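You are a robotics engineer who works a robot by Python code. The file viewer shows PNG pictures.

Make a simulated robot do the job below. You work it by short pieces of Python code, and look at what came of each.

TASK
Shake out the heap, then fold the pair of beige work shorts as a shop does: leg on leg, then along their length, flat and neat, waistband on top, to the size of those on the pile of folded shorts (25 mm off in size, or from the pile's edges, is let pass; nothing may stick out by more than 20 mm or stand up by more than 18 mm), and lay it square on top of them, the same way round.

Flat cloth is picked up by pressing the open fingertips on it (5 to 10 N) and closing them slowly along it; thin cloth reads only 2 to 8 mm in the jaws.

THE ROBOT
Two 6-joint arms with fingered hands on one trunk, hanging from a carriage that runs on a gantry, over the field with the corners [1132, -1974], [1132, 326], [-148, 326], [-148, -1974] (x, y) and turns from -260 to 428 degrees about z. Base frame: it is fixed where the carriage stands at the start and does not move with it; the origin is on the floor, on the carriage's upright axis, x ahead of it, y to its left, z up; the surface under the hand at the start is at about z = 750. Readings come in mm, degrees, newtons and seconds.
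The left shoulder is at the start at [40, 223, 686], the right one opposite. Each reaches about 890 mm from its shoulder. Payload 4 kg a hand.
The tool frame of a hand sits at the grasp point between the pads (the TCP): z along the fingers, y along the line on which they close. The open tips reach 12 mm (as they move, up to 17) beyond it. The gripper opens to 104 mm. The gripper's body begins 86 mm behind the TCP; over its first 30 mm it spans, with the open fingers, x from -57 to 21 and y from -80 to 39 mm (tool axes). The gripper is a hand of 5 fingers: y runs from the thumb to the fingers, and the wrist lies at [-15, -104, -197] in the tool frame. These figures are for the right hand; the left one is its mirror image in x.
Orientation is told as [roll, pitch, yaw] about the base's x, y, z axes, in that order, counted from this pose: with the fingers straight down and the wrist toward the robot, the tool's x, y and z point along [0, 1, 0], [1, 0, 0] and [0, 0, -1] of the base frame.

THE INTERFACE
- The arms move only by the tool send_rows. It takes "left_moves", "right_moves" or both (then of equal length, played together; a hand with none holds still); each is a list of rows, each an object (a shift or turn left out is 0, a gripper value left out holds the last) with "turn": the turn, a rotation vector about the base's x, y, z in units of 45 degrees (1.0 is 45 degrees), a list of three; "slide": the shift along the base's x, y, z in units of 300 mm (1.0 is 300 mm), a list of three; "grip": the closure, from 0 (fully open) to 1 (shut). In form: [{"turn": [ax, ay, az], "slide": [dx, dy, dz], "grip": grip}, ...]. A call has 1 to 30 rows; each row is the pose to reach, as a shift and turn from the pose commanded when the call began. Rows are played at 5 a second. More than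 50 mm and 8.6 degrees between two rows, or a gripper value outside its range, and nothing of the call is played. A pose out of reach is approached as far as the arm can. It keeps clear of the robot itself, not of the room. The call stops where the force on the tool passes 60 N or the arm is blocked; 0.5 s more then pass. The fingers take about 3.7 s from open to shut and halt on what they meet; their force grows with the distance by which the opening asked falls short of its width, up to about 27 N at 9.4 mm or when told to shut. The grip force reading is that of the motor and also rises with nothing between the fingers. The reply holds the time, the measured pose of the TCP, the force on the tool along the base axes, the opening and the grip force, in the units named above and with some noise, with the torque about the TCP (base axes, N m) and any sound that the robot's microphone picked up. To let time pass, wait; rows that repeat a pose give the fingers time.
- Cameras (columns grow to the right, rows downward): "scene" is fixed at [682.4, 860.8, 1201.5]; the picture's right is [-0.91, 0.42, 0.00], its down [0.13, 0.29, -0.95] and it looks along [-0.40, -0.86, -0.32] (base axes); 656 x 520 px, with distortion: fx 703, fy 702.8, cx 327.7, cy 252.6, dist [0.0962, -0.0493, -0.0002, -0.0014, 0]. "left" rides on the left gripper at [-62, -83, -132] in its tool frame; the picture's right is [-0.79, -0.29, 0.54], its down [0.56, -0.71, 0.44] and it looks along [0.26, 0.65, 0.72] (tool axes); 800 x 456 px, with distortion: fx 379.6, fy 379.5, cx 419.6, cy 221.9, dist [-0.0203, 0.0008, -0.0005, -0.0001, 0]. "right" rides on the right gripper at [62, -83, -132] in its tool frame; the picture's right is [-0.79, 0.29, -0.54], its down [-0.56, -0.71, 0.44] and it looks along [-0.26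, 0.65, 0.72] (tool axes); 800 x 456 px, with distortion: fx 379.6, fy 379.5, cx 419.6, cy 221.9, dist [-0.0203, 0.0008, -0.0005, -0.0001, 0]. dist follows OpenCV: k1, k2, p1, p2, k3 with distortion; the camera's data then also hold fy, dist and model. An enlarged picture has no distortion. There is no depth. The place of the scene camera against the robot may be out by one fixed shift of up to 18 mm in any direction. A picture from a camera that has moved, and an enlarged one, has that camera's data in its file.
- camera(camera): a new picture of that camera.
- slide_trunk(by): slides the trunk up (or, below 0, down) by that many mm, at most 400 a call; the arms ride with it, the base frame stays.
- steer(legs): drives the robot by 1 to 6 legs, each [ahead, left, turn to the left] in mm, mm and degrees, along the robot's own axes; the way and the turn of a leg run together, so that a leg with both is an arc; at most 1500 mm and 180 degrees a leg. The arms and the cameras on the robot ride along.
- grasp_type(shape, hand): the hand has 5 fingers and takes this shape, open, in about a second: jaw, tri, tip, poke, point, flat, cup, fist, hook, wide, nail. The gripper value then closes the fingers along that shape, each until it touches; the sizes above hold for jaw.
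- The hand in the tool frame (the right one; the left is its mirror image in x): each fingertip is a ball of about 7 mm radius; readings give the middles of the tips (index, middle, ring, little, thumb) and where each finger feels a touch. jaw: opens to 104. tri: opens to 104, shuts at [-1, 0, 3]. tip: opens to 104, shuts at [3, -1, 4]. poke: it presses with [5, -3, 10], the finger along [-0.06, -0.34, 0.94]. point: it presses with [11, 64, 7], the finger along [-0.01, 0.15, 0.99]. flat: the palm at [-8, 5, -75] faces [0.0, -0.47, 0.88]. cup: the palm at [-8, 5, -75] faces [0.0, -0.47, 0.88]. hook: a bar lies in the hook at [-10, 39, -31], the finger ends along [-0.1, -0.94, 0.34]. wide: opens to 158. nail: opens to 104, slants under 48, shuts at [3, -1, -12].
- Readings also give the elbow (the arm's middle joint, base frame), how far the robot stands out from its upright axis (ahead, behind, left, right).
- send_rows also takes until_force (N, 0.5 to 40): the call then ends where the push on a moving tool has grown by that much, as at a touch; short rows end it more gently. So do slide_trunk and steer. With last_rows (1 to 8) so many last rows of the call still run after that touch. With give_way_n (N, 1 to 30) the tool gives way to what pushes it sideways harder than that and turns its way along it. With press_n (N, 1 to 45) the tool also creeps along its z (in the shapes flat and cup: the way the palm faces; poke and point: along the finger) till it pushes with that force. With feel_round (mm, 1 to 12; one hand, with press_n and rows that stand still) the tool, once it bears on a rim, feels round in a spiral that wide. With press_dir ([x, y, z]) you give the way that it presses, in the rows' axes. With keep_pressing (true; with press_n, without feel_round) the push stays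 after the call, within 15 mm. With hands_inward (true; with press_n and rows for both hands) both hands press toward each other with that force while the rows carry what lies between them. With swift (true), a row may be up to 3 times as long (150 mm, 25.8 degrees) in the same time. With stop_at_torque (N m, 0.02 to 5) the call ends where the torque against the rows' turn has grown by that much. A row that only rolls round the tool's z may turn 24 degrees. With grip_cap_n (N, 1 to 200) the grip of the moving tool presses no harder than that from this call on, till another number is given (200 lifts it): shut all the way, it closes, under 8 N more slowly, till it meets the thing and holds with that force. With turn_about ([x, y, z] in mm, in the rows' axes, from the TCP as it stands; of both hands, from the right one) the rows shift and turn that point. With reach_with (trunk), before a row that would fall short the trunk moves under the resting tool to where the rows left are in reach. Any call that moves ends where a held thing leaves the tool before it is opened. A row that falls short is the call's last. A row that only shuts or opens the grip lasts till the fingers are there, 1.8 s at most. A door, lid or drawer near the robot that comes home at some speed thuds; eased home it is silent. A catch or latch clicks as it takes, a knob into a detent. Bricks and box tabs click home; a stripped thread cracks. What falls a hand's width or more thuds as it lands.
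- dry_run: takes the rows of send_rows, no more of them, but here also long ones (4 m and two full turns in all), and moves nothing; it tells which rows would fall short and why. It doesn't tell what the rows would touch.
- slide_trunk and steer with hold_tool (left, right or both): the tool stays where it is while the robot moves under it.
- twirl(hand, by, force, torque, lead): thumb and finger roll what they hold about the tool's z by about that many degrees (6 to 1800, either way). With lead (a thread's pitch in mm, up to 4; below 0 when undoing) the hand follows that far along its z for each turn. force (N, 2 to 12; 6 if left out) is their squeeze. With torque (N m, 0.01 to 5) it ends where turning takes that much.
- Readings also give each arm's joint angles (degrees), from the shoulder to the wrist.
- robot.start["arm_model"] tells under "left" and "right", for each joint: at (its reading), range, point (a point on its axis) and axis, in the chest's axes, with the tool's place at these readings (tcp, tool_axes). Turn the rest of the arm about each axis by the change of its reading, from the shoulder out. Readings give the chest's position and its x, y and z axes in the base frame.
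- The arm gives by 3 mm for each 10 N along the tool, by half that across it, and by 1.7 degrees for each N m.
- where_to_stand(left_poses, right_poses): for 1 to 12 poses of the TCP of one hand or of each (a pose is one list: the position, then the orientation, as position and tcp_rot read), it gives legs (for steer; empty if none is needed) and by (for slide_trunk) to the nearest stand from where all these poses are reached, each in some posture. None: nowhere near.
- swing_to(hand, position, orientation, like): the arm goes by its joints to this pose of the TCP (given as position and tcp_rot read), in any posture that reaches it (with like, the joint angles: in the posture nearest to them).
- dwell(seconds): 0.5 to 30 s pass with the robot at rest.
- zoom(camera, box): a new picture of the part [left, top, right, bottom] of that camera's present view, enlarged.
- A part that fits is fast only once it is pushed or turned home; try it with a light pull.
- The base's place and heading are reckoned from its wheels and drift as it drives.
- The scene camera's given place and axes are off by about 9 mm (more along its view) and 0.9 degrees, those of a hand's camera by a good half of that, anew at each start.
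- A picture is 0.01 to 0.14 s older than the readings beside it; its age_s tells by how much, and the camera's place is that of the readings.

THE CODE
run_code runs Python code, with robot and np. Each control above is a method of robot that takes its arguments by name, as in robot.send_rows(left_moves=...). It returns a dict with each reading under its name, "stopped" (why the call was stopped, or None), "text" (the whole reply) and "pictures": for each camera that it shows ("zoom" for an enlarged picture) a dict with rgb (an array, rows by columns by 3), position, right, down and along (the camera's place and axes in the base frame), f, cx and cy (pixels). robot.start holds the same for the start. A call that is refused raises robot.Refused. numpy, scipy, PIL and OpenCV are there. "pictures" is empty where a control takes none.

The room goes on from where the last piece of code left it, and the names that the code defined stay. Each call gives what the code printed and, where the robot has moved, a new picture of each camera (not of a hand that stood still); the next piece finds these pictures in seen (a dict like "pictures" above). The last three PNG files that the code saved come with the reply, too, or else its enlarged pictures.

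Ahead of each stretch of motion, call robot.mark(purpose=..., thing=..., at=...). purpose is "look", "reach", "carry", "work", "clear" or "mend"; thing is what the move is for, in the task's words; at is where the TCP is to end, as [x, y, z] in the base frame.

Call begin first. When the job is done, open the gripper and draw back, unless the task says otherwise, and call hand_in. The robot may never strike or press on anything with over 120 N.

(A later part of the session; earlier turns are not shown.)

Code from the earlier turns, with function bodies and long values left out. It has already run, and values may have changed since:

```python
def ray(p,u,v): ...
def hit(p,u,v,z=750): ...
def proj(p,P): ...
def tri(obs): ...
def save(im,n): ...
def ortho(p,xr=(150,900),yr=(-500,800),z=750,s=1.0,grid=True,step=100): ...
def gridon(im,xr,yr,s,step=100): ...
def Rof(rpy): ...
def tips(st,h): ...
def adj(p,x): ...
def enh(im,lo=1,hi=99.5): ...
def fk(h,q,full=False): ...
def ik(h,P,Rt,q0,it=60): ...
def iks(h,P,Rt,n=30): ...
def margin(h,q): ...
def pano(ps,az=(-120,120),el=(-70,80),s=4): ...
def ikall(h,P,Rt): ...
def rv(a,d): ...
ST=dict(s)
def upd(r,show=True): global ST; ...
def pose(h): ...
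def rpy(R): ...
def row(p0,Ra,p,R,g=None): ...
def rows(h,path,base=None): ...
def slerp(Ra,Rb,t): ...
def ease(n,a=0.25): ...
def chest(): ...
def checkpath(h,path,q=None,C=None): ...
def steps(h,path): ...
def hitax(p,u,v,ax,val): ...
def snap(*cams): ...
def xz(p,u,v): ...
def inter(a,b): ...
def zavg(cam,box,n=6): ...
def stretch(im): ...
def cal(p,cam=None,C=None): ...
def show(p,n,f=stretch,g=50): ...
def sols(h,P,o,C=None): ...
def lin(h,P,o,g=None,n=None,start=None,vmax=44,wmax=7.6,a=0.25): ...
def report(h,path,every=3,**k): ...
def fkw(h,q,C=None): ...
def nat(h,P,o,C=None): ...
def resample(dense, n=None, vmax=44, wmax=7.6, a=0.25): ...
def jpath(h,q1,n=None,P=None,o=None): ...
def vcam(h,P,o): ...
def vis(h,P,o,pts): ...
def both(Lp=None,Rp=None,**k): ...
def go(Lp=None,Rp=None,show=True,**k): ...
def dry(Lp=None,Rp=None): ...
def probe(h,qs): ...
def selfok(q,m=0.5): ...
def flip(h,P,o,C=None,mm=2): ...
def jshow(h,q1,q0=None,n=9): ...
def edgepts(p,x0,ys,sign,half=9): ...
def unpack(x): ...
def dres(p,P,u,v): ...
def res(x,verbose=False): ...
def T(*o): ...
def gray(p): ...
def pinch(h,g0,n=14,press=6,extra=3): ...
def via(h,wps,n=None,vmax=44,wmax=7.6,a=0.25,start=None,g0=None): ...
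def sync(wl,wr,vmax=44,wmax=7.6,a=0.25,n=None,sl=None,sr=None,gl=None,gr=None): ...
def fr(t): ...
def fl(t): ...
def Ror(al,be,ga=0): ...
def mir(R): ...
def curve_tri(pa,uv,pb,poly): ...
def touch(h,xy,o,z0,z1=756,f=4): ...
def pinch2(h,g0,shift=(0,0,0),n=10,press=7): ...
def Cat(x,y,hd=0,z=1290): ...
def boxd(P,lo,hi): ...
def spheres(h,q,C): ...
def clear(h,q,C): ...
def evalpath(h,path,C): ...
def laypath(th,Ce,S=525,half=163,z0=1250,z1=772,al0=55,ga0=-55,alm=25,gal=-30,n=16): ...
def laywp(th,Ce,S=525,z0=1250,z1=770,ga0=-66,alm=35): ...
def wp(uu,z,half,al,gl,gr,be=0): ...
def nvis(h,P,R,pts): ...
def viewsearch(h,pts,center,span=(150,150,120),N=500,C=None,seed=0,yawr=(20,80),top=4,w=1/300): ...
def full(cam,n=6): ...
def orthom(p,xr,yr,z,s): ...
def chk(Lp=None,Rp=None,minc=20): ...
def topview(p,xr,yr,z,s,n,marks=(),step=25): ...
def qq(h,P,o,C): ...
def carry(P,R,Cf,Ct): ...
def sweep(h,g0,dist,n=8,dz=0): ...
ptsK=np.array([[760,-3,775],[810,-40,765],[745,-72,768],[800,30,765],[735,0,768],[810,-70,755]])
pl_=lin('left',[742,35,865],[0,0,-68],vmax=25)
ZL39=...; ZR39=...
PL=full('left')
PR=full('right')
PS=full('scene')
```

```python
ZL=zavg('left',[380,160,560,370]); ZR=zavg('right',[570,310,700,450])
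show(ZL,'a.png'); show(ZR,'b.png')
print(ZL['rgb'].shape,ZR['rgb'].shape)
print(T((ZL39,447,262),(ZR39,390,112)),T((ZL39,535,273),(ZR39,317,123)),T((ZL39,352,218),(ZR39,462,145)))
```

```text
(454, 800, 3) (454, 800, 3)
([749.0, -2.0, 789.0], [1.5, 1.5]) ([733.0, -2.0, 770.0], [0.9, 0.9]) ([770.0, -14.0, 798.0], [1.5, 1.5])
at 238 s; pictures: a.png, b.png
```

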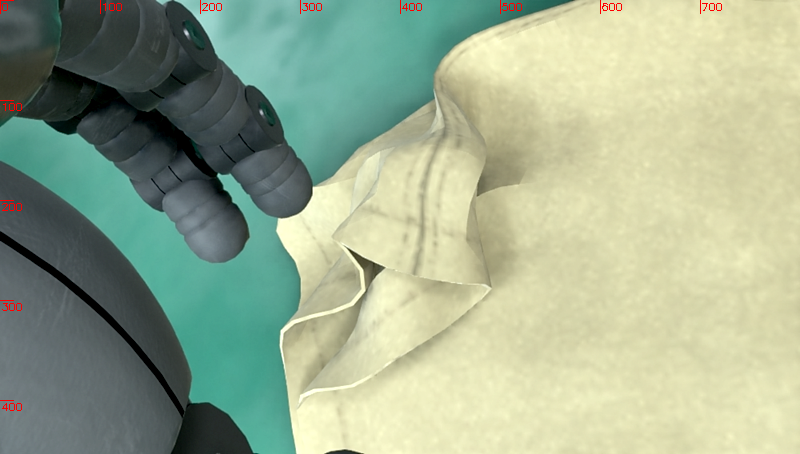

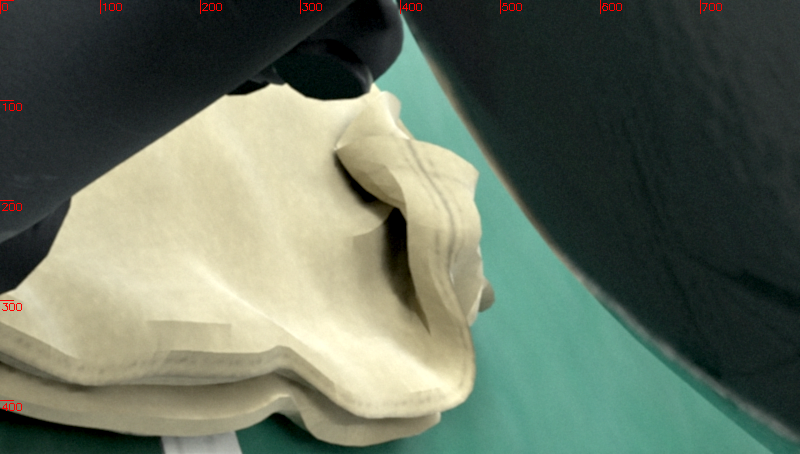

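```python
print(ST['left_joints'] if 'left_joints' in ST else [k for k in ST])
print(ST['left_fingertips'],ST['left_opening'] if 'left_opening' in ST else '')
o1=[0,0,-50]
Lp=via('left',[((753,-11,830),o1,0.40),((753,-11,779),o1,0.40)],g0=0.52,vmax=25)
print(len(Lp)); chk(Lp,None)
for P,o in [((812,-62,775),[0,0,-55]),((812,-62,775),[-8,-8,-55]),((835,-85,770),[-12,-10,-55]),((835,-85,770),[-15,-15,-60])]:
    print(P,o,Rof(o)[:,2].round(2),qq('left',P,o,chest()))
```

```text
['stopped', 'text', 'time_s', 'left_position', 'left_tcp_rot', 'left_ft_force', 'left_torque', 'left_opening', 'left_gripper_force', 'left_shape', 'left_fingertips', 'left_joint angles', 'left_elbow', 'right_position', 'right_tcp_rot', 'right_ft_force', 'right_torque', 'right_opening', 'right_gripper_force', 'right_shape', 'right_fingertips', 'right_joint angles', 'right_elbow', 'trunk travel left (down, up)', 'robot x, y, heading', 'stands out', 'chest position', 'chest axes', 'pictures', 'arm_model', "left joints allow a turn about the tool's z of", "right joints allow a turn about the tool's z of", 'right hand out of reach, approached as far as the arm can', 'stopped in row 7 (left hand)', 'left_mean force', 'right_mean force', 'stopped in row 6 (right hand)', 'stopped in row 7 (right hand)', 'stopped in row 6 (left hand)']
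[[-7.8, 31.7, 4.6], [9.5, 32.3, 4.0], [25.8, -6.7, -55.3], [42.3, -10.2, -61.9], [-0.7, -32.8, 3.7]] 48.6
6
left 6 rows; max err 63.5, min margin 0 end q [  14.   -8.    0.   81. -164.   61.  155.]
   clearance post/beam/shelf/bench [209. 177. 159.  77.]
left hand would fall short: row 2, 3, 4, 5, 6 (row 2: joint 4 at its end (1 is at the shoulder); short by 5.0 mm and 1.0 degrees; no clear posture reaches the last pose from here; it does with the tool turned by [-12.0, -10.0, 0.0] degrees about the base axes; with reach_with the robot looks for a place from which the rows are in reach)
(812, -62, 775) [0, 0, -55] [ 0.  0. -1.] None
(812, -62, 775) [-8, -8, -55] [-0.  -0.2 -1. ] ([28, -4, 52, -149, 45, 140], 234)
(835, -85, 770) [-12, -10, -55] [-0.1 -0.3 -1. ] ([37, -4, 32, -136, 37, 128], 234)
(835, -85, 770) [-15, -15, -60] [-0.1 -0.3 -0.9] ([40, -3, 22, -116, 38, 107], 255)
at 238 s; pictures: scene
```

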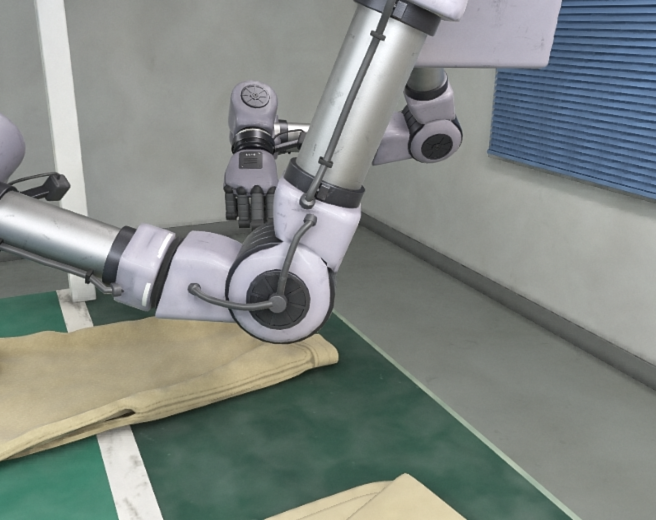

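```python
am=robot.start['arm_model']['left']
print([(j['range']) for j in am['joints']] if 'joints' in am else am.keys())
for yaw in(-50,-55,-60,-65):
  for r,p in((0,0),(-5,0),(0,-5),(-5,-5),(-10,-5),(-10,-10)):
    o=[r,p,yaw]
    print(o,Rof(o)[:,2].round(2),[qq('left',P,o,chest()) for P in((753,-11,779),(812,-62,775),(835,-85,770))])
```

```text
dict_keys(['at', 'range', 'point', 'axis', 'slides', 'tcp', 'tool_axes'])
[0, 0, -50] [ 0.  0. -1.] [None, None, None]
[-5, 0, -50] [-0.1 -0.1 -1. ] [None, None, None]
[0, -5, -50] [ 0.1 -0.1 -1. ] [None, None, None]
[-5, -5, -50] [-0.  -0.1 -1. ] [([12, -5, 79, -162, 55, 153], 236), ([27, -6, 56, -162, 47, 152], 214), ([36, -6, 41, -160, 40, 150], 204)]
[-10, -5, -50] [-0.1 -0.2 -1. ] [([13, -3, 76, -156, 55, 152], 242), ([29, -5, 53, -155, 47, 149], 225), ([37, -5, 36, -152, 39, 145], 216)]
[-10, -10, -50] [-0.  -0.2 -1. ] [([11, -3, 77, -151, 50, 148], 243), ([26, -4, 54, -149, 42, 144], 231), ([34, -5, 39, -145, 35, 139], 220)]
[0, 0, -55] [ 0.  0. -1.] [None, None, None]
[-5, 0, -55] [-0.1 -0.1 -1. ] [([16, -5, 76, -162, 62, 150], 232), ([32, -6, 51, -162, 52, 148], 218), ([42, -6, 32, -159, 43, 145], 209)]
[0, -5, -55] [ 0.1 -0.1 -1. ] [None, None, ([35, -7, 42, -163, 40, 145], 203)]
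[-5, -5, -55] [-0.  -0.1 -1. ] [([13, -4, 77, -158, 56, 147], 234), ([29, -5, 53, -157, 48, 144], 224), ([37, -6, 37, -154, 40, 141], 213)]
[-10, -5, -55] [-0.1 -0.2 -1. ] [([15, -2, 74, -152, 57, 146], 239), ([30, -4, 49, -150, 48, 142], 234), ([40, -5, 31, -146, 40, 137], 225)]
[-10, -10, -55] [-0.  -0.2 -1. ] [([12, -2, 74, -146, 52, 142], 241), ([28, -4, 51, -144, 44, 136], 240), ([36, -4, 34, -139, 37, 130], 229)]
[0, 0, -60] [ 0.  0. -1.] [None, None, ([41, -7, 34, -162, 44, 141], 207)]
[-5, 0, -60] [-0.1 -0.  -1. ] [([17, -4, 74, -159, 63, 144], 229), ([33, -5, 47, -158, 52, 141], 226), ([44, -6, 27, -154, 43, 137], 217)]
[0, -5, -60] [ 0.  -0.1 -1. ] [([13, -5, 78, -160, 56, 141], 225), ([28, -6, 54, -159, 48, 139], 224), ([37, -6, 38, -157, 41, 136], 212)]
[-5, -5, -60] [-0.  -0.1 -1. ] [([15, -3, 75, -154, 58, 141], 231), ([30, -5, 50, -152, 49, 137], 233), ([40, -5, 32, -149, 41, 133], 223)]
[-10, -5, -60] [-0.1 -0.2 -1. ] [([16, -2, 71, -148, 59, 140], 236), ([32, -3, 45, -146, 49, 135], 242), ([43, -4, 24, -140, 40, 128], 234)]
[-10, -10, -60] [-0.1 -0.2 -1. ] [([14, -1, 72, -142, 54, 136], 239), ([30, -3, 47, -139, 46, 129], 243), ([39, -4, 28, -134, 38, 121], 239)]
[0, 0, -65] [ 0.  0. -1.] [([17, -5, 75, -161, 63, 138], 220), ([33, -6, 49, -160, 53, 136], 226), ([43, -6, 29, -157, 43, 133], 216)]
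[-5, 0, -65] [-0.1 -0.  -1. ] [([19, -3, 71, -156, 64, 139], 225), ([35, -5, 44, -154, 53, 135], 233), ([48, -5, 19, -149, 42, 128], 226)]
[0, -5, -65] [ 0.  -0.1 -1. ] [([14, -4, 76, -156, 58, 135], 223), ([30, -5, 51, -154, 49, 132], 228), ([39, -6, 34, -151, 41, 128], 222)]
[-5, -5, -65] [-0.  -0.1 -1. ] [([16, -2, 72, -150, 59, 135], 228), ([32, -4, 46, -148, 50, 130], 234), ([42, -5, 27, -144, 41, 124], 232)]
[-10, -5, -65] [-0.1 -0.1 -1. ] [([18, -1, 68, -145, 61, 135], 233), ([35, -3, 41, -142, 51, 128], 240), ([48, -4, 15, -134, 40, 117], 242)]
[-10, -10, -65] [-0.1 -0.2 -1. ] [([16, 0, 69, -139, 56, 130], 236), ([32, -2, 42, -135, 48, 122], 241), ([43, -4, 21, -128, 40, 112], 247)]
at 238 s; pictures: none, as the robot has not moved
```

```python
o1=[-7,-1,-55]
Lp=via('left',[((753,-11,830),o1,0.42),((754,-12,779),o1,0.42)],g0=0.52,vmax=25)
if chk(Lp,None):
    robot.mark(purpose='reach',thing='turned-up hem corner of the beige shorts',at=[754,-12,779])
    go(Lp,None)
    print(tips(ST,'left').round(0))
    show(full('left'),'a.png'); show(zavg('right',[570,290,710,450]),'b.png')
```

```text
left 6 rows; max err 0.0, min margin 3 end q [  16.   -4.    0.   75. -159.   61.  149.]
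   clearance post/beam/shelf/bench [233. 177. 159.  55.]
every row is in reach
t 240.2 stopped: None
  left [754.1, -11.6, 778.5] [-7.0, -1.0, -55.2] F [0.2, 0.5, 0.8] open 59.1 gf 0.1 q [  16.   -4.    0.   74. -159.   61.  149.]
  right [362.0, -55.5, 870.2] [0.1, -9.9, 70.1] F [0.1, 0.1, -0.1] open 48.5 gf 0.0 q [ -21.   32.    0.  118. -104.   87.   98.]
  base [242.4, 197.6, -26.8] chest [241.0, 195.2, 1290.0]
  > left joints allow a turn about the tool's z of: [80.0, 0.0]
[[768. -48. 777.]
 [783. -37. 774.]
 [776.  13. 830.]
 [788.  26. 835.]
 [732.  19. 775.]]
at 240 s; pictures: scene, left, a.png, b.png
```

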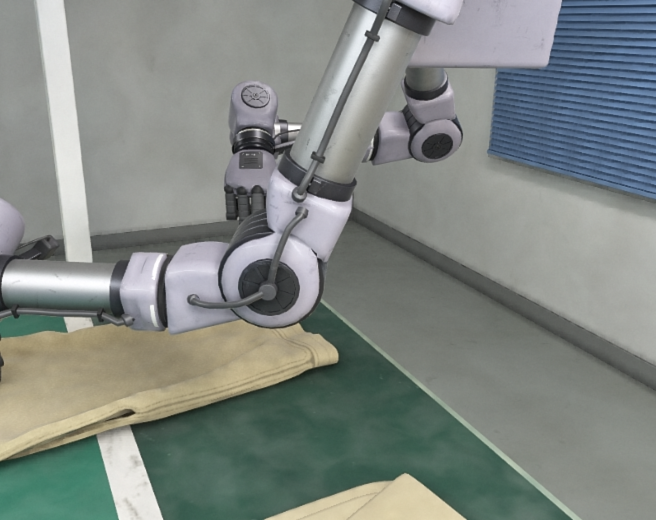

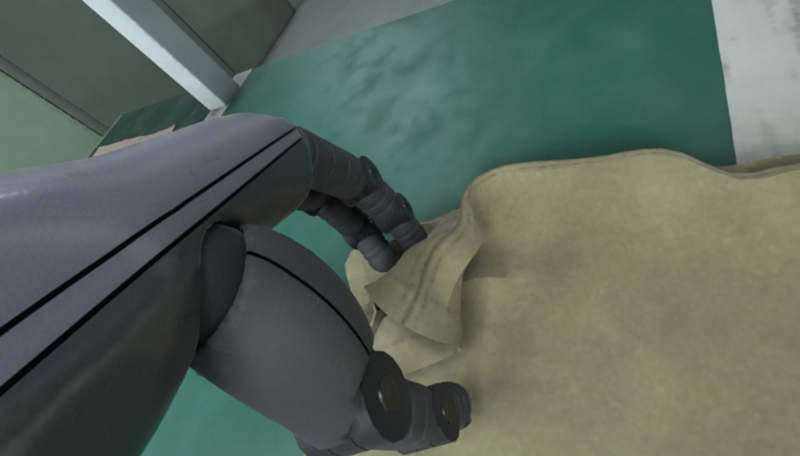

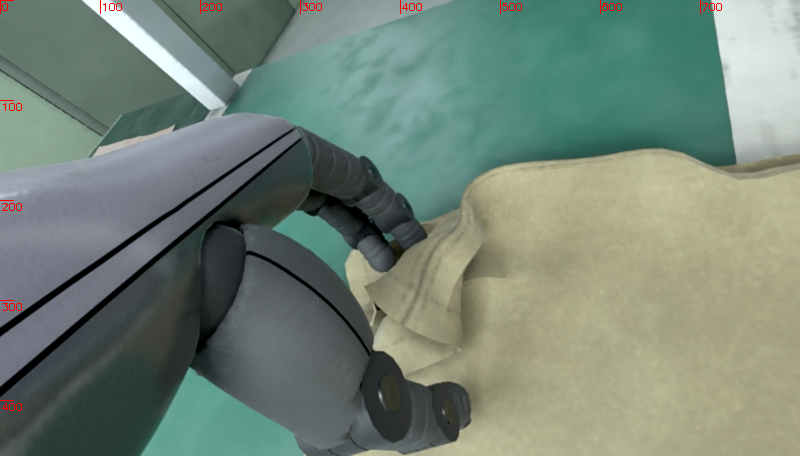

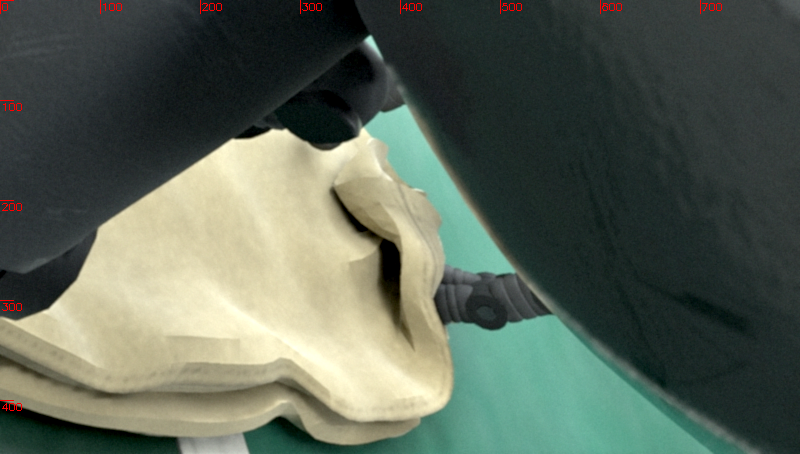

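```python
robot.mark(purpose='work',thing='turned-up hem corner of the beige shorts',at=[759,-19,778])
sweep('left',0.42,8,n=8,dz=-1)
show(zavg('left',[300,160,560,400]),'a.png'); show(zavg('right',[570,290,710,450]),'b.png')
```

```text
t 243.5 stopped: None
  left [758.7, -17.8, 777.9] [-7.0, -1.0, -55.2] F [-0.1, 0.7, 0.7] open 8.7 gf 27.3 q [  18.   -4.    0.   72. -159.   60.  149.]
  right [362.0, -55.4, 870.2] [0.1, -9.9, 70.1] F [0.0, 0.2, -0.1] open 48.5 gf 0.1 q [ -21.   32.    0.  118. -104.   87.   98.]
  base [242.4, 197.6, -26.8] chest [241.0, 195.2, 1290.0]
  > left joints allow a turn about the tool's z of: [70.0, 0.0]
[[-7.7, 12.2, 3.0], [10.4, 10.6, 2.2], [26.9, -4.2, -66.0], [43.2, -6.7, -69.9], [0.5, -3.2, 0.7]]
at 244 s; pictures: scene, left, a.png, b.png
```

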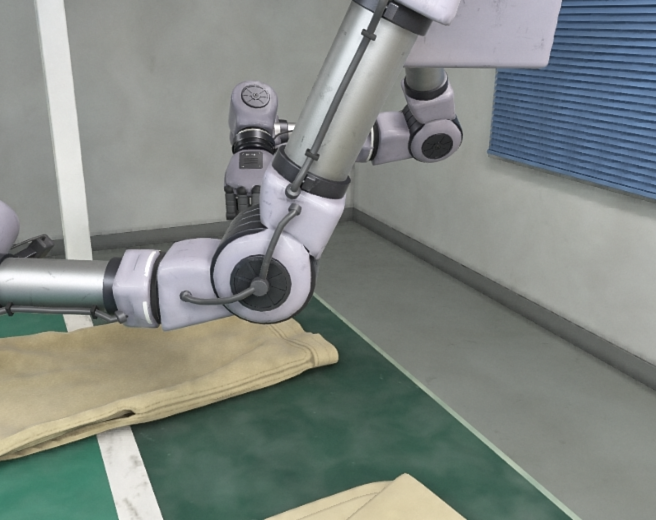

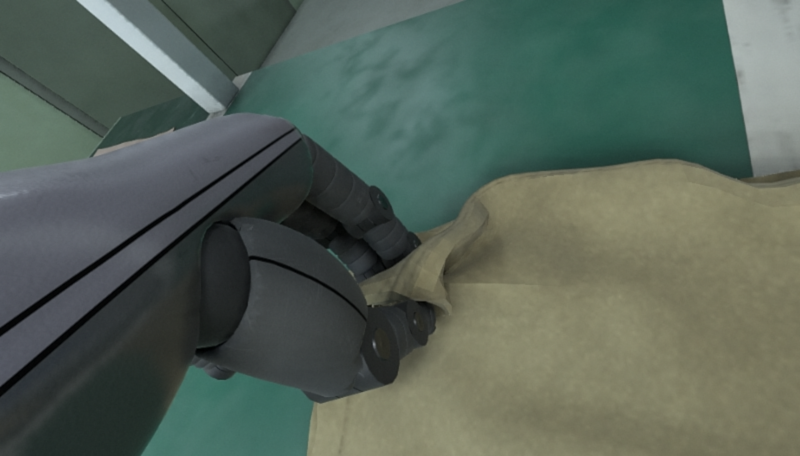

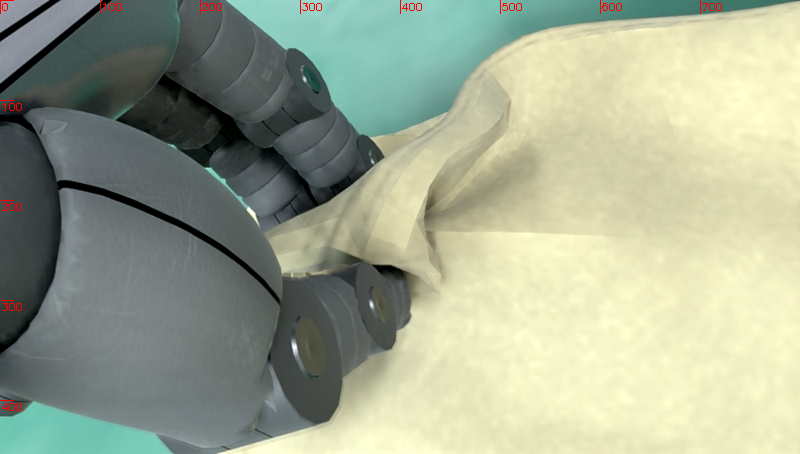

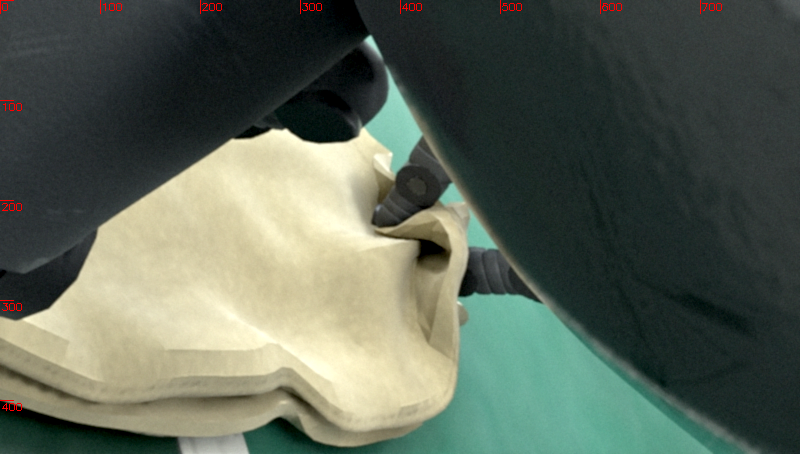

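```python
Lp=via('left',[((780,-33,786),o1),((800,-50,780),o1)],vmax=14)
if chk(Lp,None):
    robot.mark(purpose='work',thing='turned-up hem corner of the beige shorts',at=[800,-50,780])
    go(Lp,None)
    show(zavg('left',[300,140,660,440]),'a.png'); show(zavg('right',[570,290,710,450]),'b.png')
```

```text
left 5 rows; max err 0.0, min margin 5 end q [  28.   -5.    0.   57. -159.   55.  148.]
   clearance post/beam/shelf/bench [229. 178. 159.  56.]
every row is in reach
t 245.4 stopped: None
  left [799.4, -50.2, 780.2] [-7.0, -0.9, -55.2] F [-0.8, 1.1, 0.6] open 7.2 gf 27.1 q [  28.   -5.    0.   57. -159.   55.  148.]
  right [361.7, -55.3, 870.2] [0.1, -9.9, 70.1] F [0.1, 0.2, 0.0] open 48.5 gf 0.1 q [ -21.   32.    0.  118. -104.   87.   98.]
  base [242.4, 197.6, -26.8] chest [240.9, 195.3, 1290.0]
  > left joints allow a turn about the tool's z of: [40.0, 0.0]
at 246 s; pictures: scene, left, a.png, b.png
```

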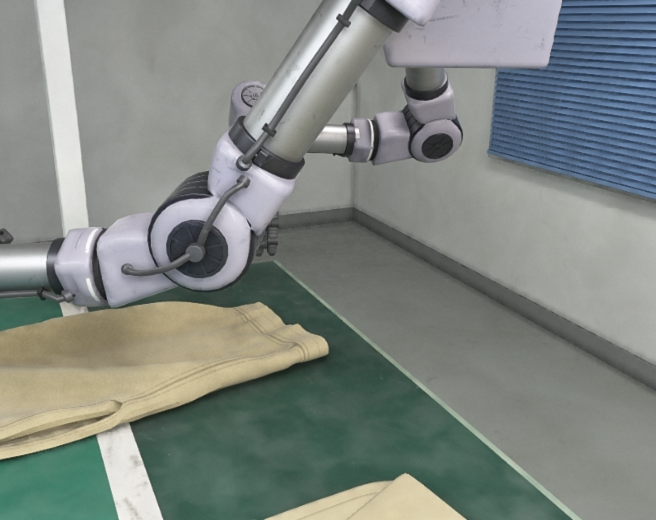

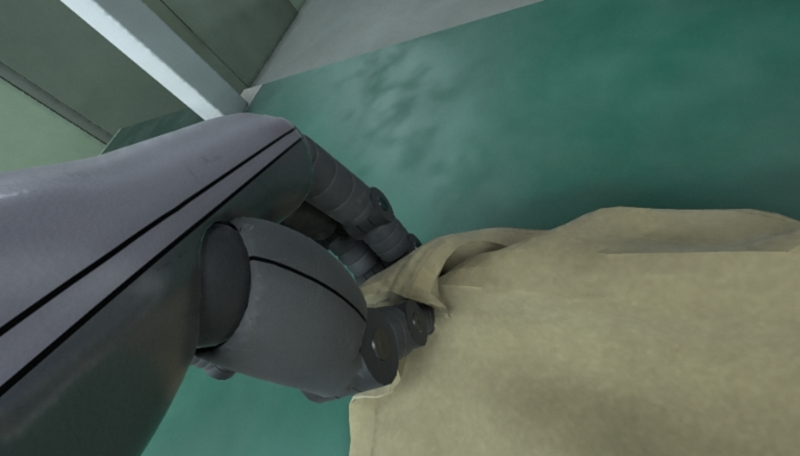

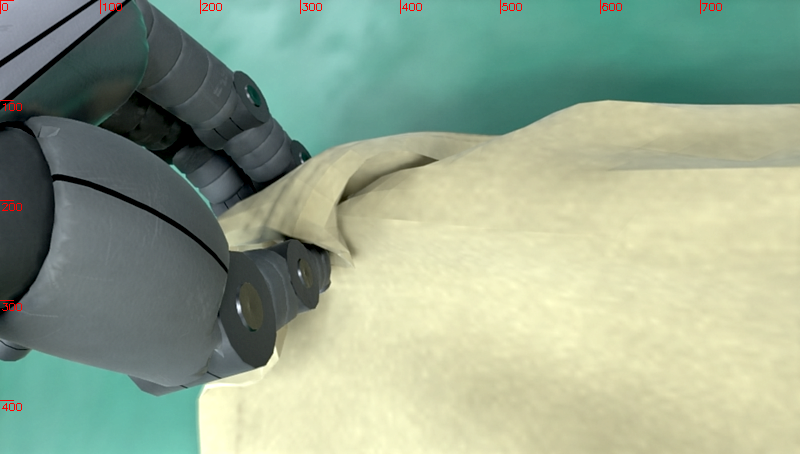

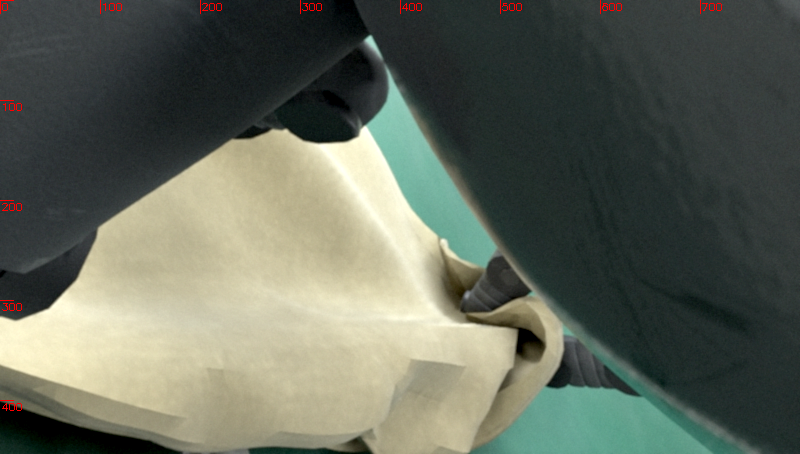

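```python
PL2=full('left'); PR2=full('right'); PS2=full('scene')
topview(PS2,(280,880),(-160,260),757,1.4,'a.png'); topview(PS,(280,880),(-160,260),757,1.4,'b.png')
show(PR2,'c.png')
```

```text
at 246 s; pictures: a.png, b.png, c.png
```

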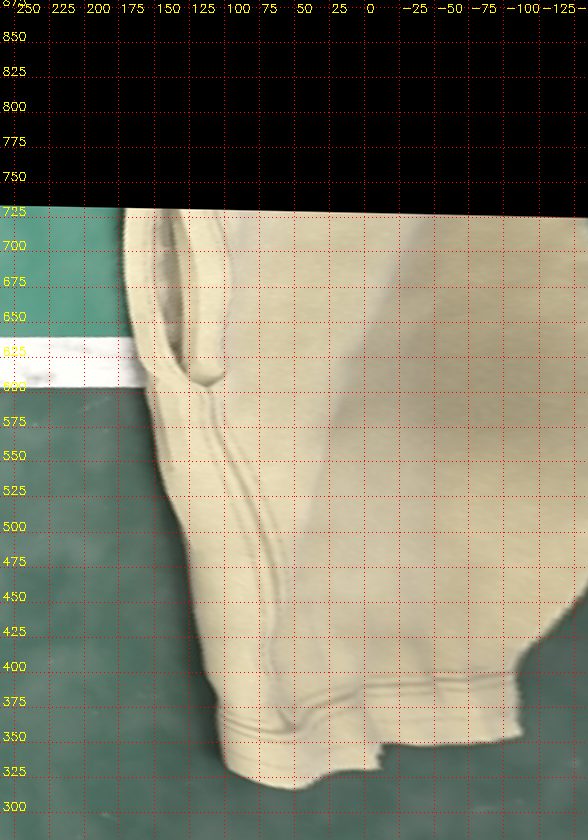

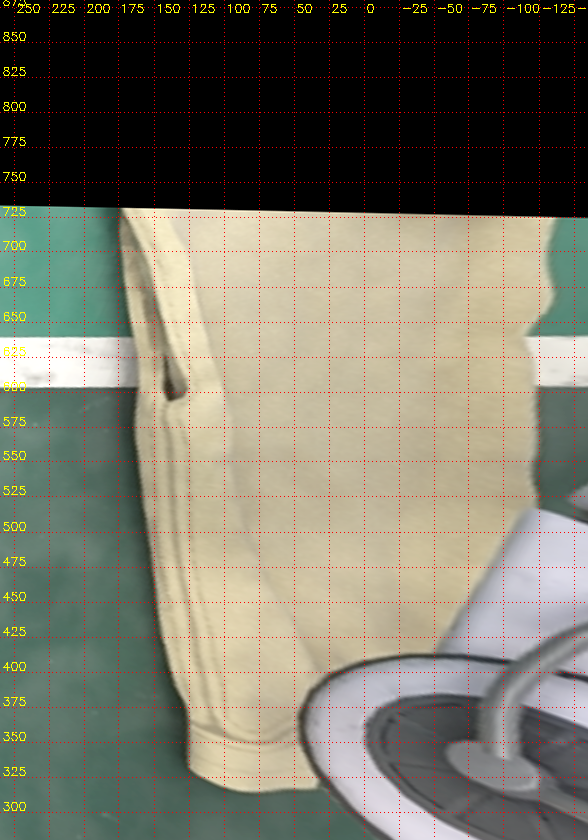

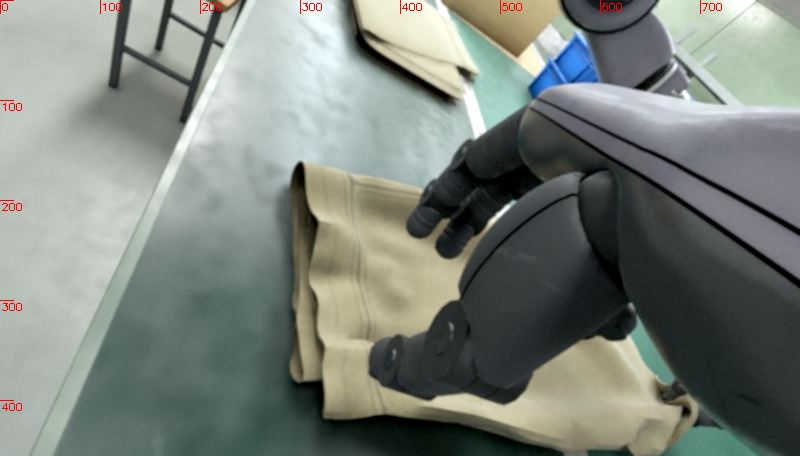

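```python
topview(PR2,(280,880),(-180,200),759,1.5,'a.png'); topview(PL2,(560,900),(-200,140),759,2.2,'b.png')
ZR2=zavg('right',[260,130,460,440]); show(ZR2,'c.png')
```

```text
at 246 s; pictures: a.png, b.png, c.png
```

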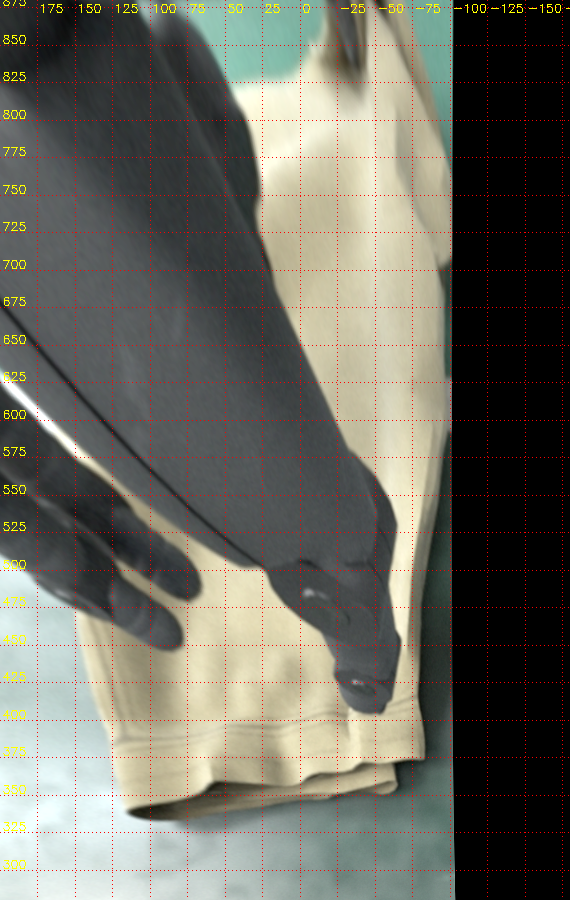

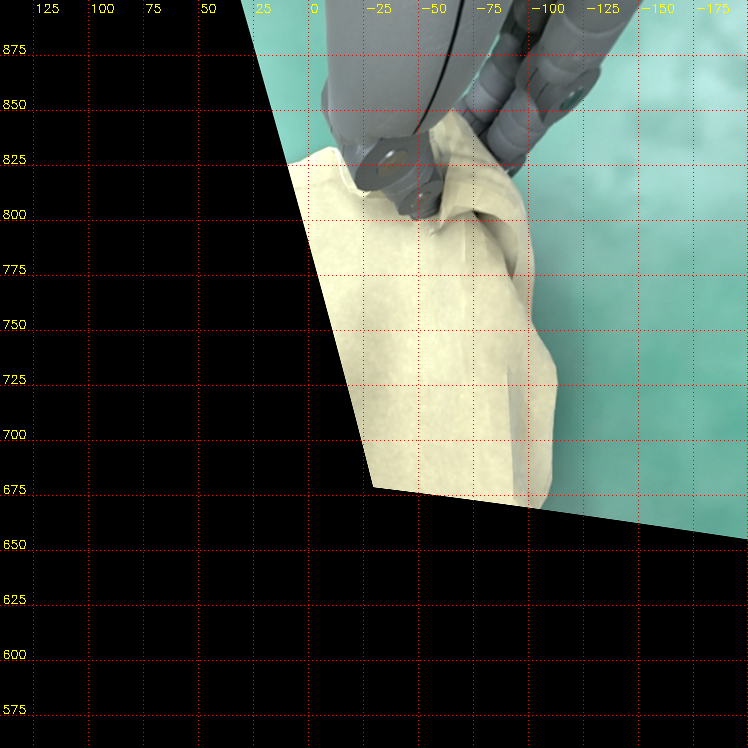

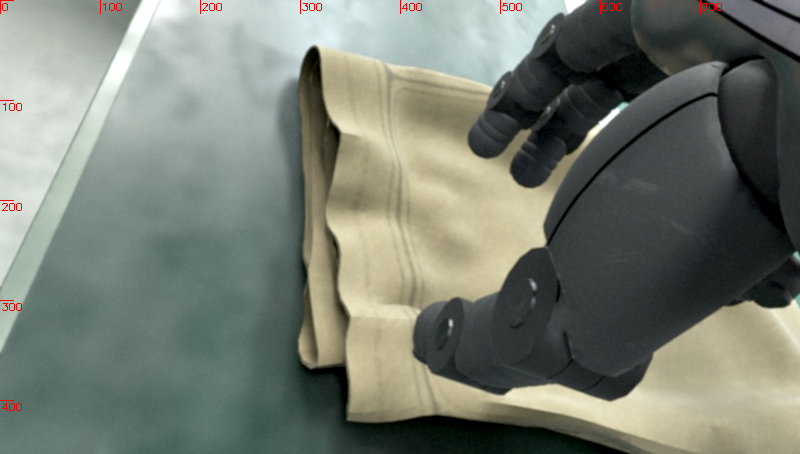

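```python
p,R=pose('left'); ty=R[:,1]
robot.mark(purpose='mend',thing='hem corner of the beige shorts',at=(p+ty*26).round(0).tolist())
Lp=[(p+ty*26*t,R,1-0.48*t) for t in np.linspace(0,1,9)[1:]]; Lp+=[Lp[-1]]*2
go(Lp,None); print(tips(ST,'left').round(0))
ZL3=zavg('left',[320,160,680,440]); ZR3=zavg('right',[600,310,760,456])
show(ZL3,'a.png'); show(ZR3,'b.png')
```

```text
t 248.9 stopped: None
  left [814.4, -71.7, 780.6] [-7.0, -1.0, -55.2] F [-0.2, 0.5, 0.6] open 48.3 gf 0.1 q [  34.   -6.    0.   48. -159.   51.  147.]
  right [362.0, -55.5, 870.2] [0.1, -9.9, 70.1] F [0.0, 0.2, 0.1] open 48.5 gf 0.0 q [ -21.   32.    0.  118. -104.   87.   98.]
  base [242.4, 197.6, -26.8] chest [241.0, 195.2, 1290.0]
  > left joints allow a turn about the tool's z of: [30.0, 0.0]
[[ 825. -103.  778.]
 [ 841.  -92.  776.]
 [ 837.  -47.  832.]
 [ 849.  -34.  837.]
 [ 795.  -45.  777.]]
at 249 s; pictures: scene, left, a.png, b.png
```

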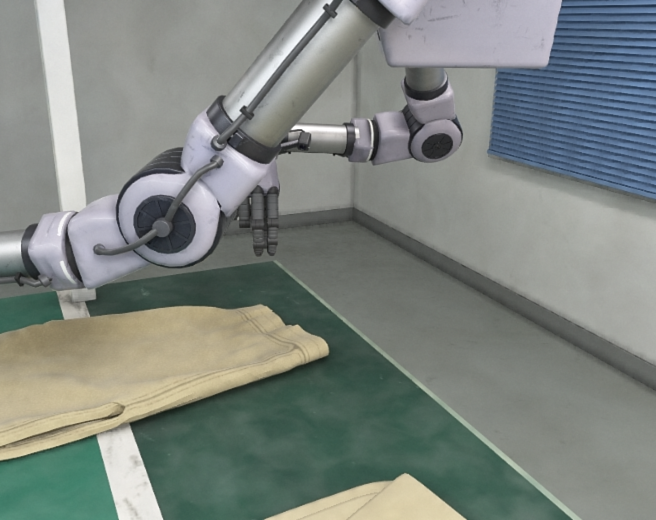

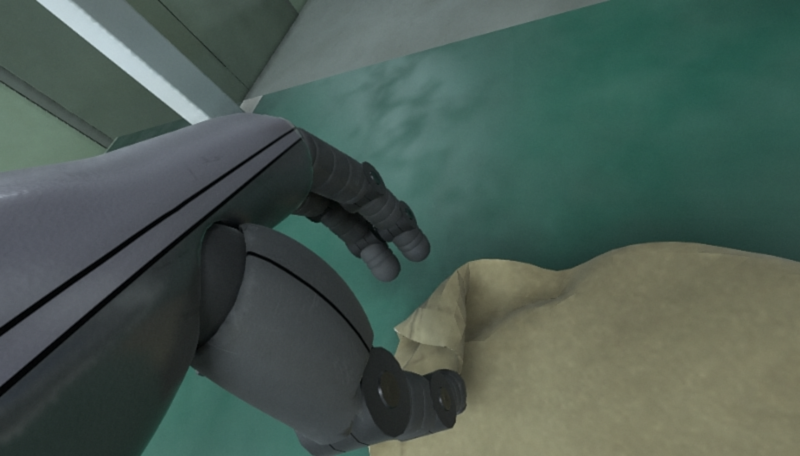

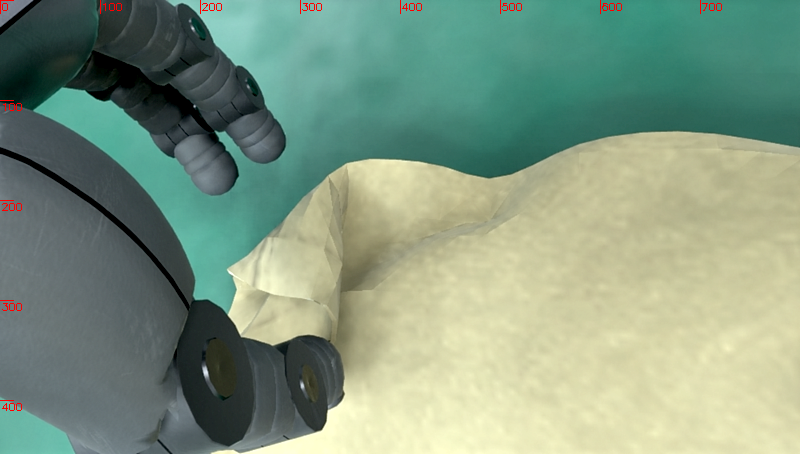

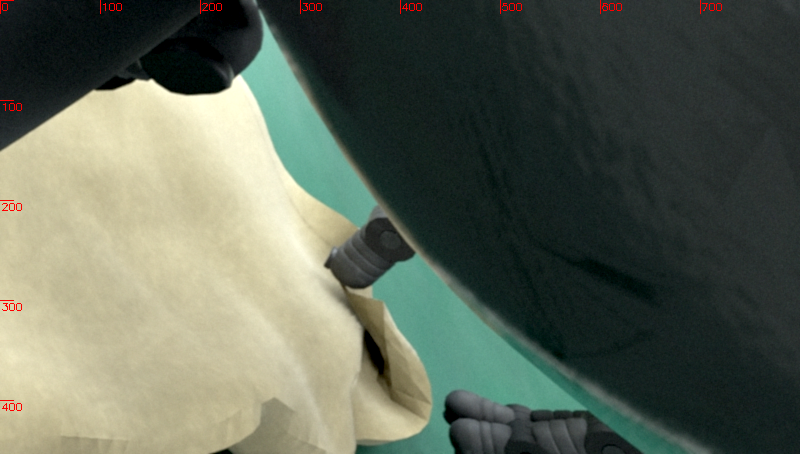

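```python
ZL4=zavg('left',[380,240,520,380],10); ZR4=zavg('right',[650,370,730,456],10)
show(ZL4,'a.png'); show(ZR4,'b.png')
topview(ZL3,(720,880),(-150,10),762,4,'c.png',step=10)
```

```text
at 249 s; pictures: a.png, b.png, c.png
```

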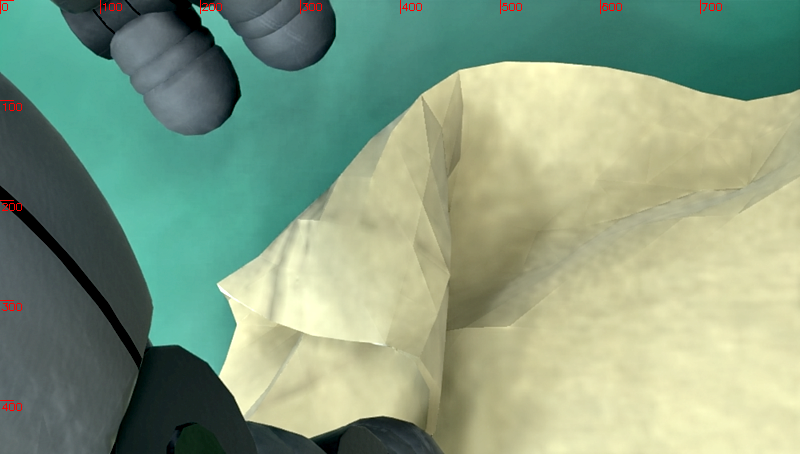

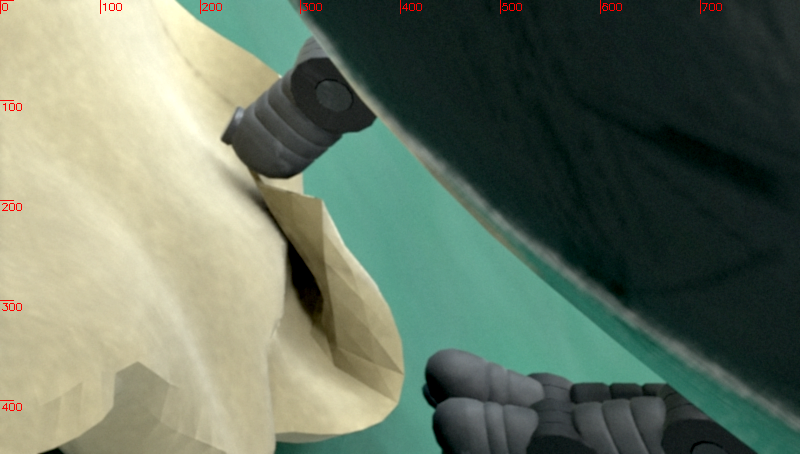

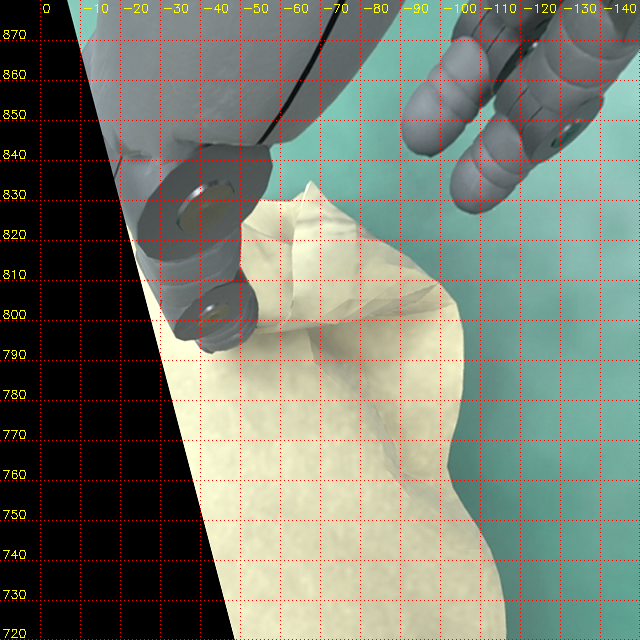

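```python
for a in[(390,346),(428,430),(423,95),(450,272),(218,286),(460,72),(300,333)]:
    best=[]
    for b in[(322,199),(256,178),(400,372),(403,372),(334,345),(325,270),(398,402),(300,196),(385,295)]:
        X,e=T((ZL4,*a),(ZR4,*b)); best.append((e[0],b,X))
    print(a,sorted(best)[:3])
ZS3=zavg('scene',[220,280,350,380],10); show(ZS3,'a.png')
ZR5=zavg('right',[280,350,400,440],10); show(ZR5,'b.png')
for P,o in [((860,-92,768),[-7,-1,-55]),((860,-92,768),[-7,-10,-55]),((870,-98,768),[-7,-15,-55])]:
    print(P,o,qq('left',P,o,chest()))
for o in([-7,-1,-55],[-7,0,-70],[-15,0,-70],[-20,0,-80],[0,0,-80]):
    print(o,qq('left',(795,175,990),o,chest()),qq('left',(805,50,960),o,chest()))
for al in(0,15,30,45):
  for ga in(-20,-10,0):
    print(al,ga,qq('right',(345,135,930),Ror(al,0,ga),chest()),qq('right',(395,-65,770),Ror(al,0,ga),chest()))
```

```text
(390, 346) [(0.4, (322, 199), [794.0, -59.0, 785.0]), (1.7, (300, 196), [796.0, -58.0, 781.0]), (4.8, (325, 270), [801.0, -66.0, 774.0])]
(428, 430) [(0.5, (256, 178), [792.0, -52.0, 774.0]), (2.9, (300, 196), [790.0, -54.0, 781.0]), (4.1, (322, 199), [789.0, -55.0, 785.0])]
(423, 95) [(0.2, (400, 372), [799.0, -91.0, 782.0]), (0.4, (403, 372), [799.0, -91.0, 782.0]), (1.6, (398, 402), [802.0, -95.0, 777.0])]
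(450, 272) [(0.9, (325, 270), [792.0, -71.0, 779.0]), (3.8, (322, 199), [785.0, -63.0, 790.0]), (5.2, (300, 196), [786.0, -63.0, 786.0])]
(218, 286) [(0.3, (325, 270), [833.0, -67.0, 763.0]), (4.8, (385, 295), [829.0, -70.0, 773.0]), (5.3, (322, 199), [822.0, -59.0, 777.0])]
(460, 72) [(0.5, (403, 372), [793.0, -93.0, 785.0]), (0.6, (398, 402), [796.0, -96.0, 780.0]), (0.7, (400, 372), [793.0, -93.0, 785.0])]
(300, 333) [(1.7, (322, 199), [808.0, -58.0, 780.0]), (3.1, (300, 196), [810.0, -57.0, 776.0]), (3.5, (325, 270), [817.0, -65.0, 768.0])]
(860, -92, 768) [-7, -1, -55] None
(860, -92, 768) [-7, -10, -55] ([44, -5, 18, -134, 29, 122], 230)
(870, -98, 768) [-7, -15, -55] ([47, -6, 7, -110, 22, 97], 234)
[-7, -1, -55] ([20, 31, 104, -128, 87, 168], 414) ([27, 8, 94, -150, 88, 161], 314)
[-7, 0, -70] ([24, 30, 97, -122, 92, 151], 403) ([31, 9, 86, -143, 92, 146], 304)
[-15, 0, -70] ([26, 30, 91, -116, 94, 152], 410) ([33, 10, 79, -136, 92, 148], 312)
[-20, 0, -80] ([30, 27, 81, -113, 101, 142], 405) ([38, 10, 68, -131, 96, 138], 308)
[0, 0, -80] ([24, 29, 98, -122, 94, 140], 391) ([31, 8, 86, -144, 93, 135], 291)
0 -20 None ([-16, 18, 105, -126, 90, 87], 163)
0 -10 None ([-13, 16, 103, -128, 98, 79], 145)
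0 0 None ([-10, 14, 101, -132, 105, 71], 128)
15 -20 None ([-15, 21, 95, -108, 87, 78], 169)
15 -10 None ([-11, 19, 92, -111, 97, 72], 143)
15 0 None ([-7, 17, 89, -117, 106, 66], 116)
30 -20 ([-38, -3, 132, -115, 100, 90], 275) ([-13, 21, 82, -93, 91, 67], 173)
30 -10 ([-32, -6, 129, -117, 112, 89], 241) ([-8, 19, 78, -99, 101, 64], 148)
30 0 None ([-3, 17, 75, -106, 110, 60], 115)
45 -20 ([-38, 1, 121, -98, 96, 82], 282) ([-9, 19, 68, -83, 99, 57], 174)
45 -10 ([-31, -2, 118, -101, 107, 84], 243) ([-3, 18, 63, -91, 108, 55], 152)
45 0 None None
at 249 s; pictures: a.png, b.png
```

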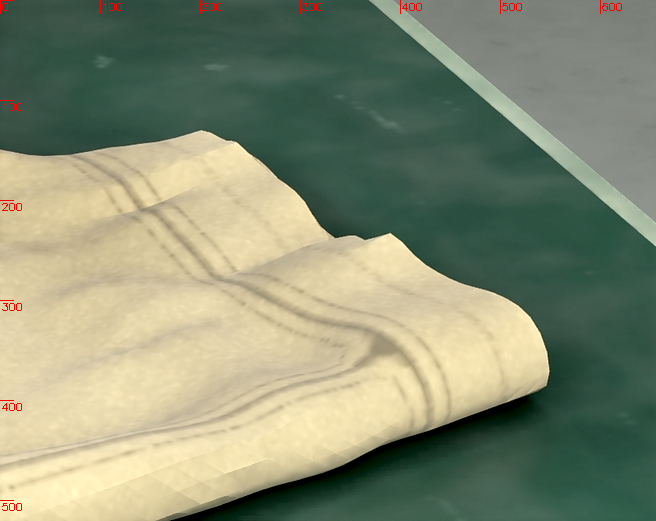

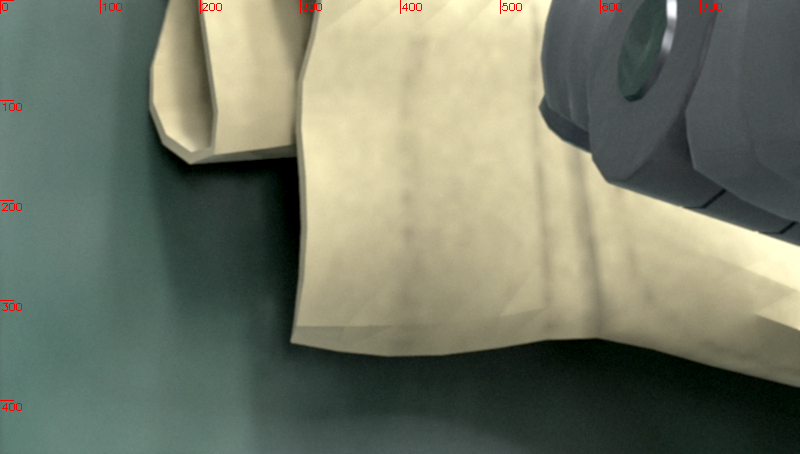

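```python
print(T((ZS3,202,131),(ZR5,292,342)),T((ZS3,237,141),(ZR5,292,342)))
o2=[-7,-3,-55]
Lp=via('left',[((800,-62,806),o1),((762,-37,806),o1),((753,-32,786),o1),((765,-38,777),o1),((805,-57,771),o2),((838,-74,767),o2)],vmax=20)
print(len(Lp))
if chk(Lp,None):
    robot.mark(purpose='mend',thing='turned-over hem corner of the beige shorts',at=[838,-74,767])
    go(Lp,None); print(tips(ST,'left').round(0))
    ZL5=zavg('left',[320,160,680,440]); show(ZL5,'a.png'); show(zavg('right',[600,310,760,456]),'b.png')
```

```text
([366.0, -84.0, 765.0], [2.6, 2.6]) ([361.0, -81.0, 764.0], [8.2, 8.2])
13
left 13 rows; max err 0.0, min margin 2 end q [  39.   -4.    0.   34. -152.   42.  140.]
   clearance post/beam/shelf/bench [216. 178. 159.  44.]
every row is in reach
t 251.9 stopped: None
  left [838.6, -74.2, 767.4] [-7.0, -2.8, -54.8] F [-1.5, 1.0, 2.6] open 50.2 gf 0.0 q [  39.   -4.    0.   34. -152.   42.  141.]
  right [361.9, -55.4, 870.2] [0.1, -9.9, 70.1] F [-0.1, 0.2, 0.0] open 48.5 gf 0.0 q [ -21.   32.    0.  118. -104.   87.   98.]
  base [242.4, 197.6, -26.8] chest [241.0, 195.3, 1290.0]
  > left joints allow a turn about the tool's z of: [10.0, -10.0]
[[ 850. -105.  766.]
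 [ 865.  -95.  764.]
 [ 860.  -48.  819.]
 [ 872.  -35.  823.]
 [ 819.  -46.  764.]]
at 252 s; pictures: scene, left, a.png, b.png
```

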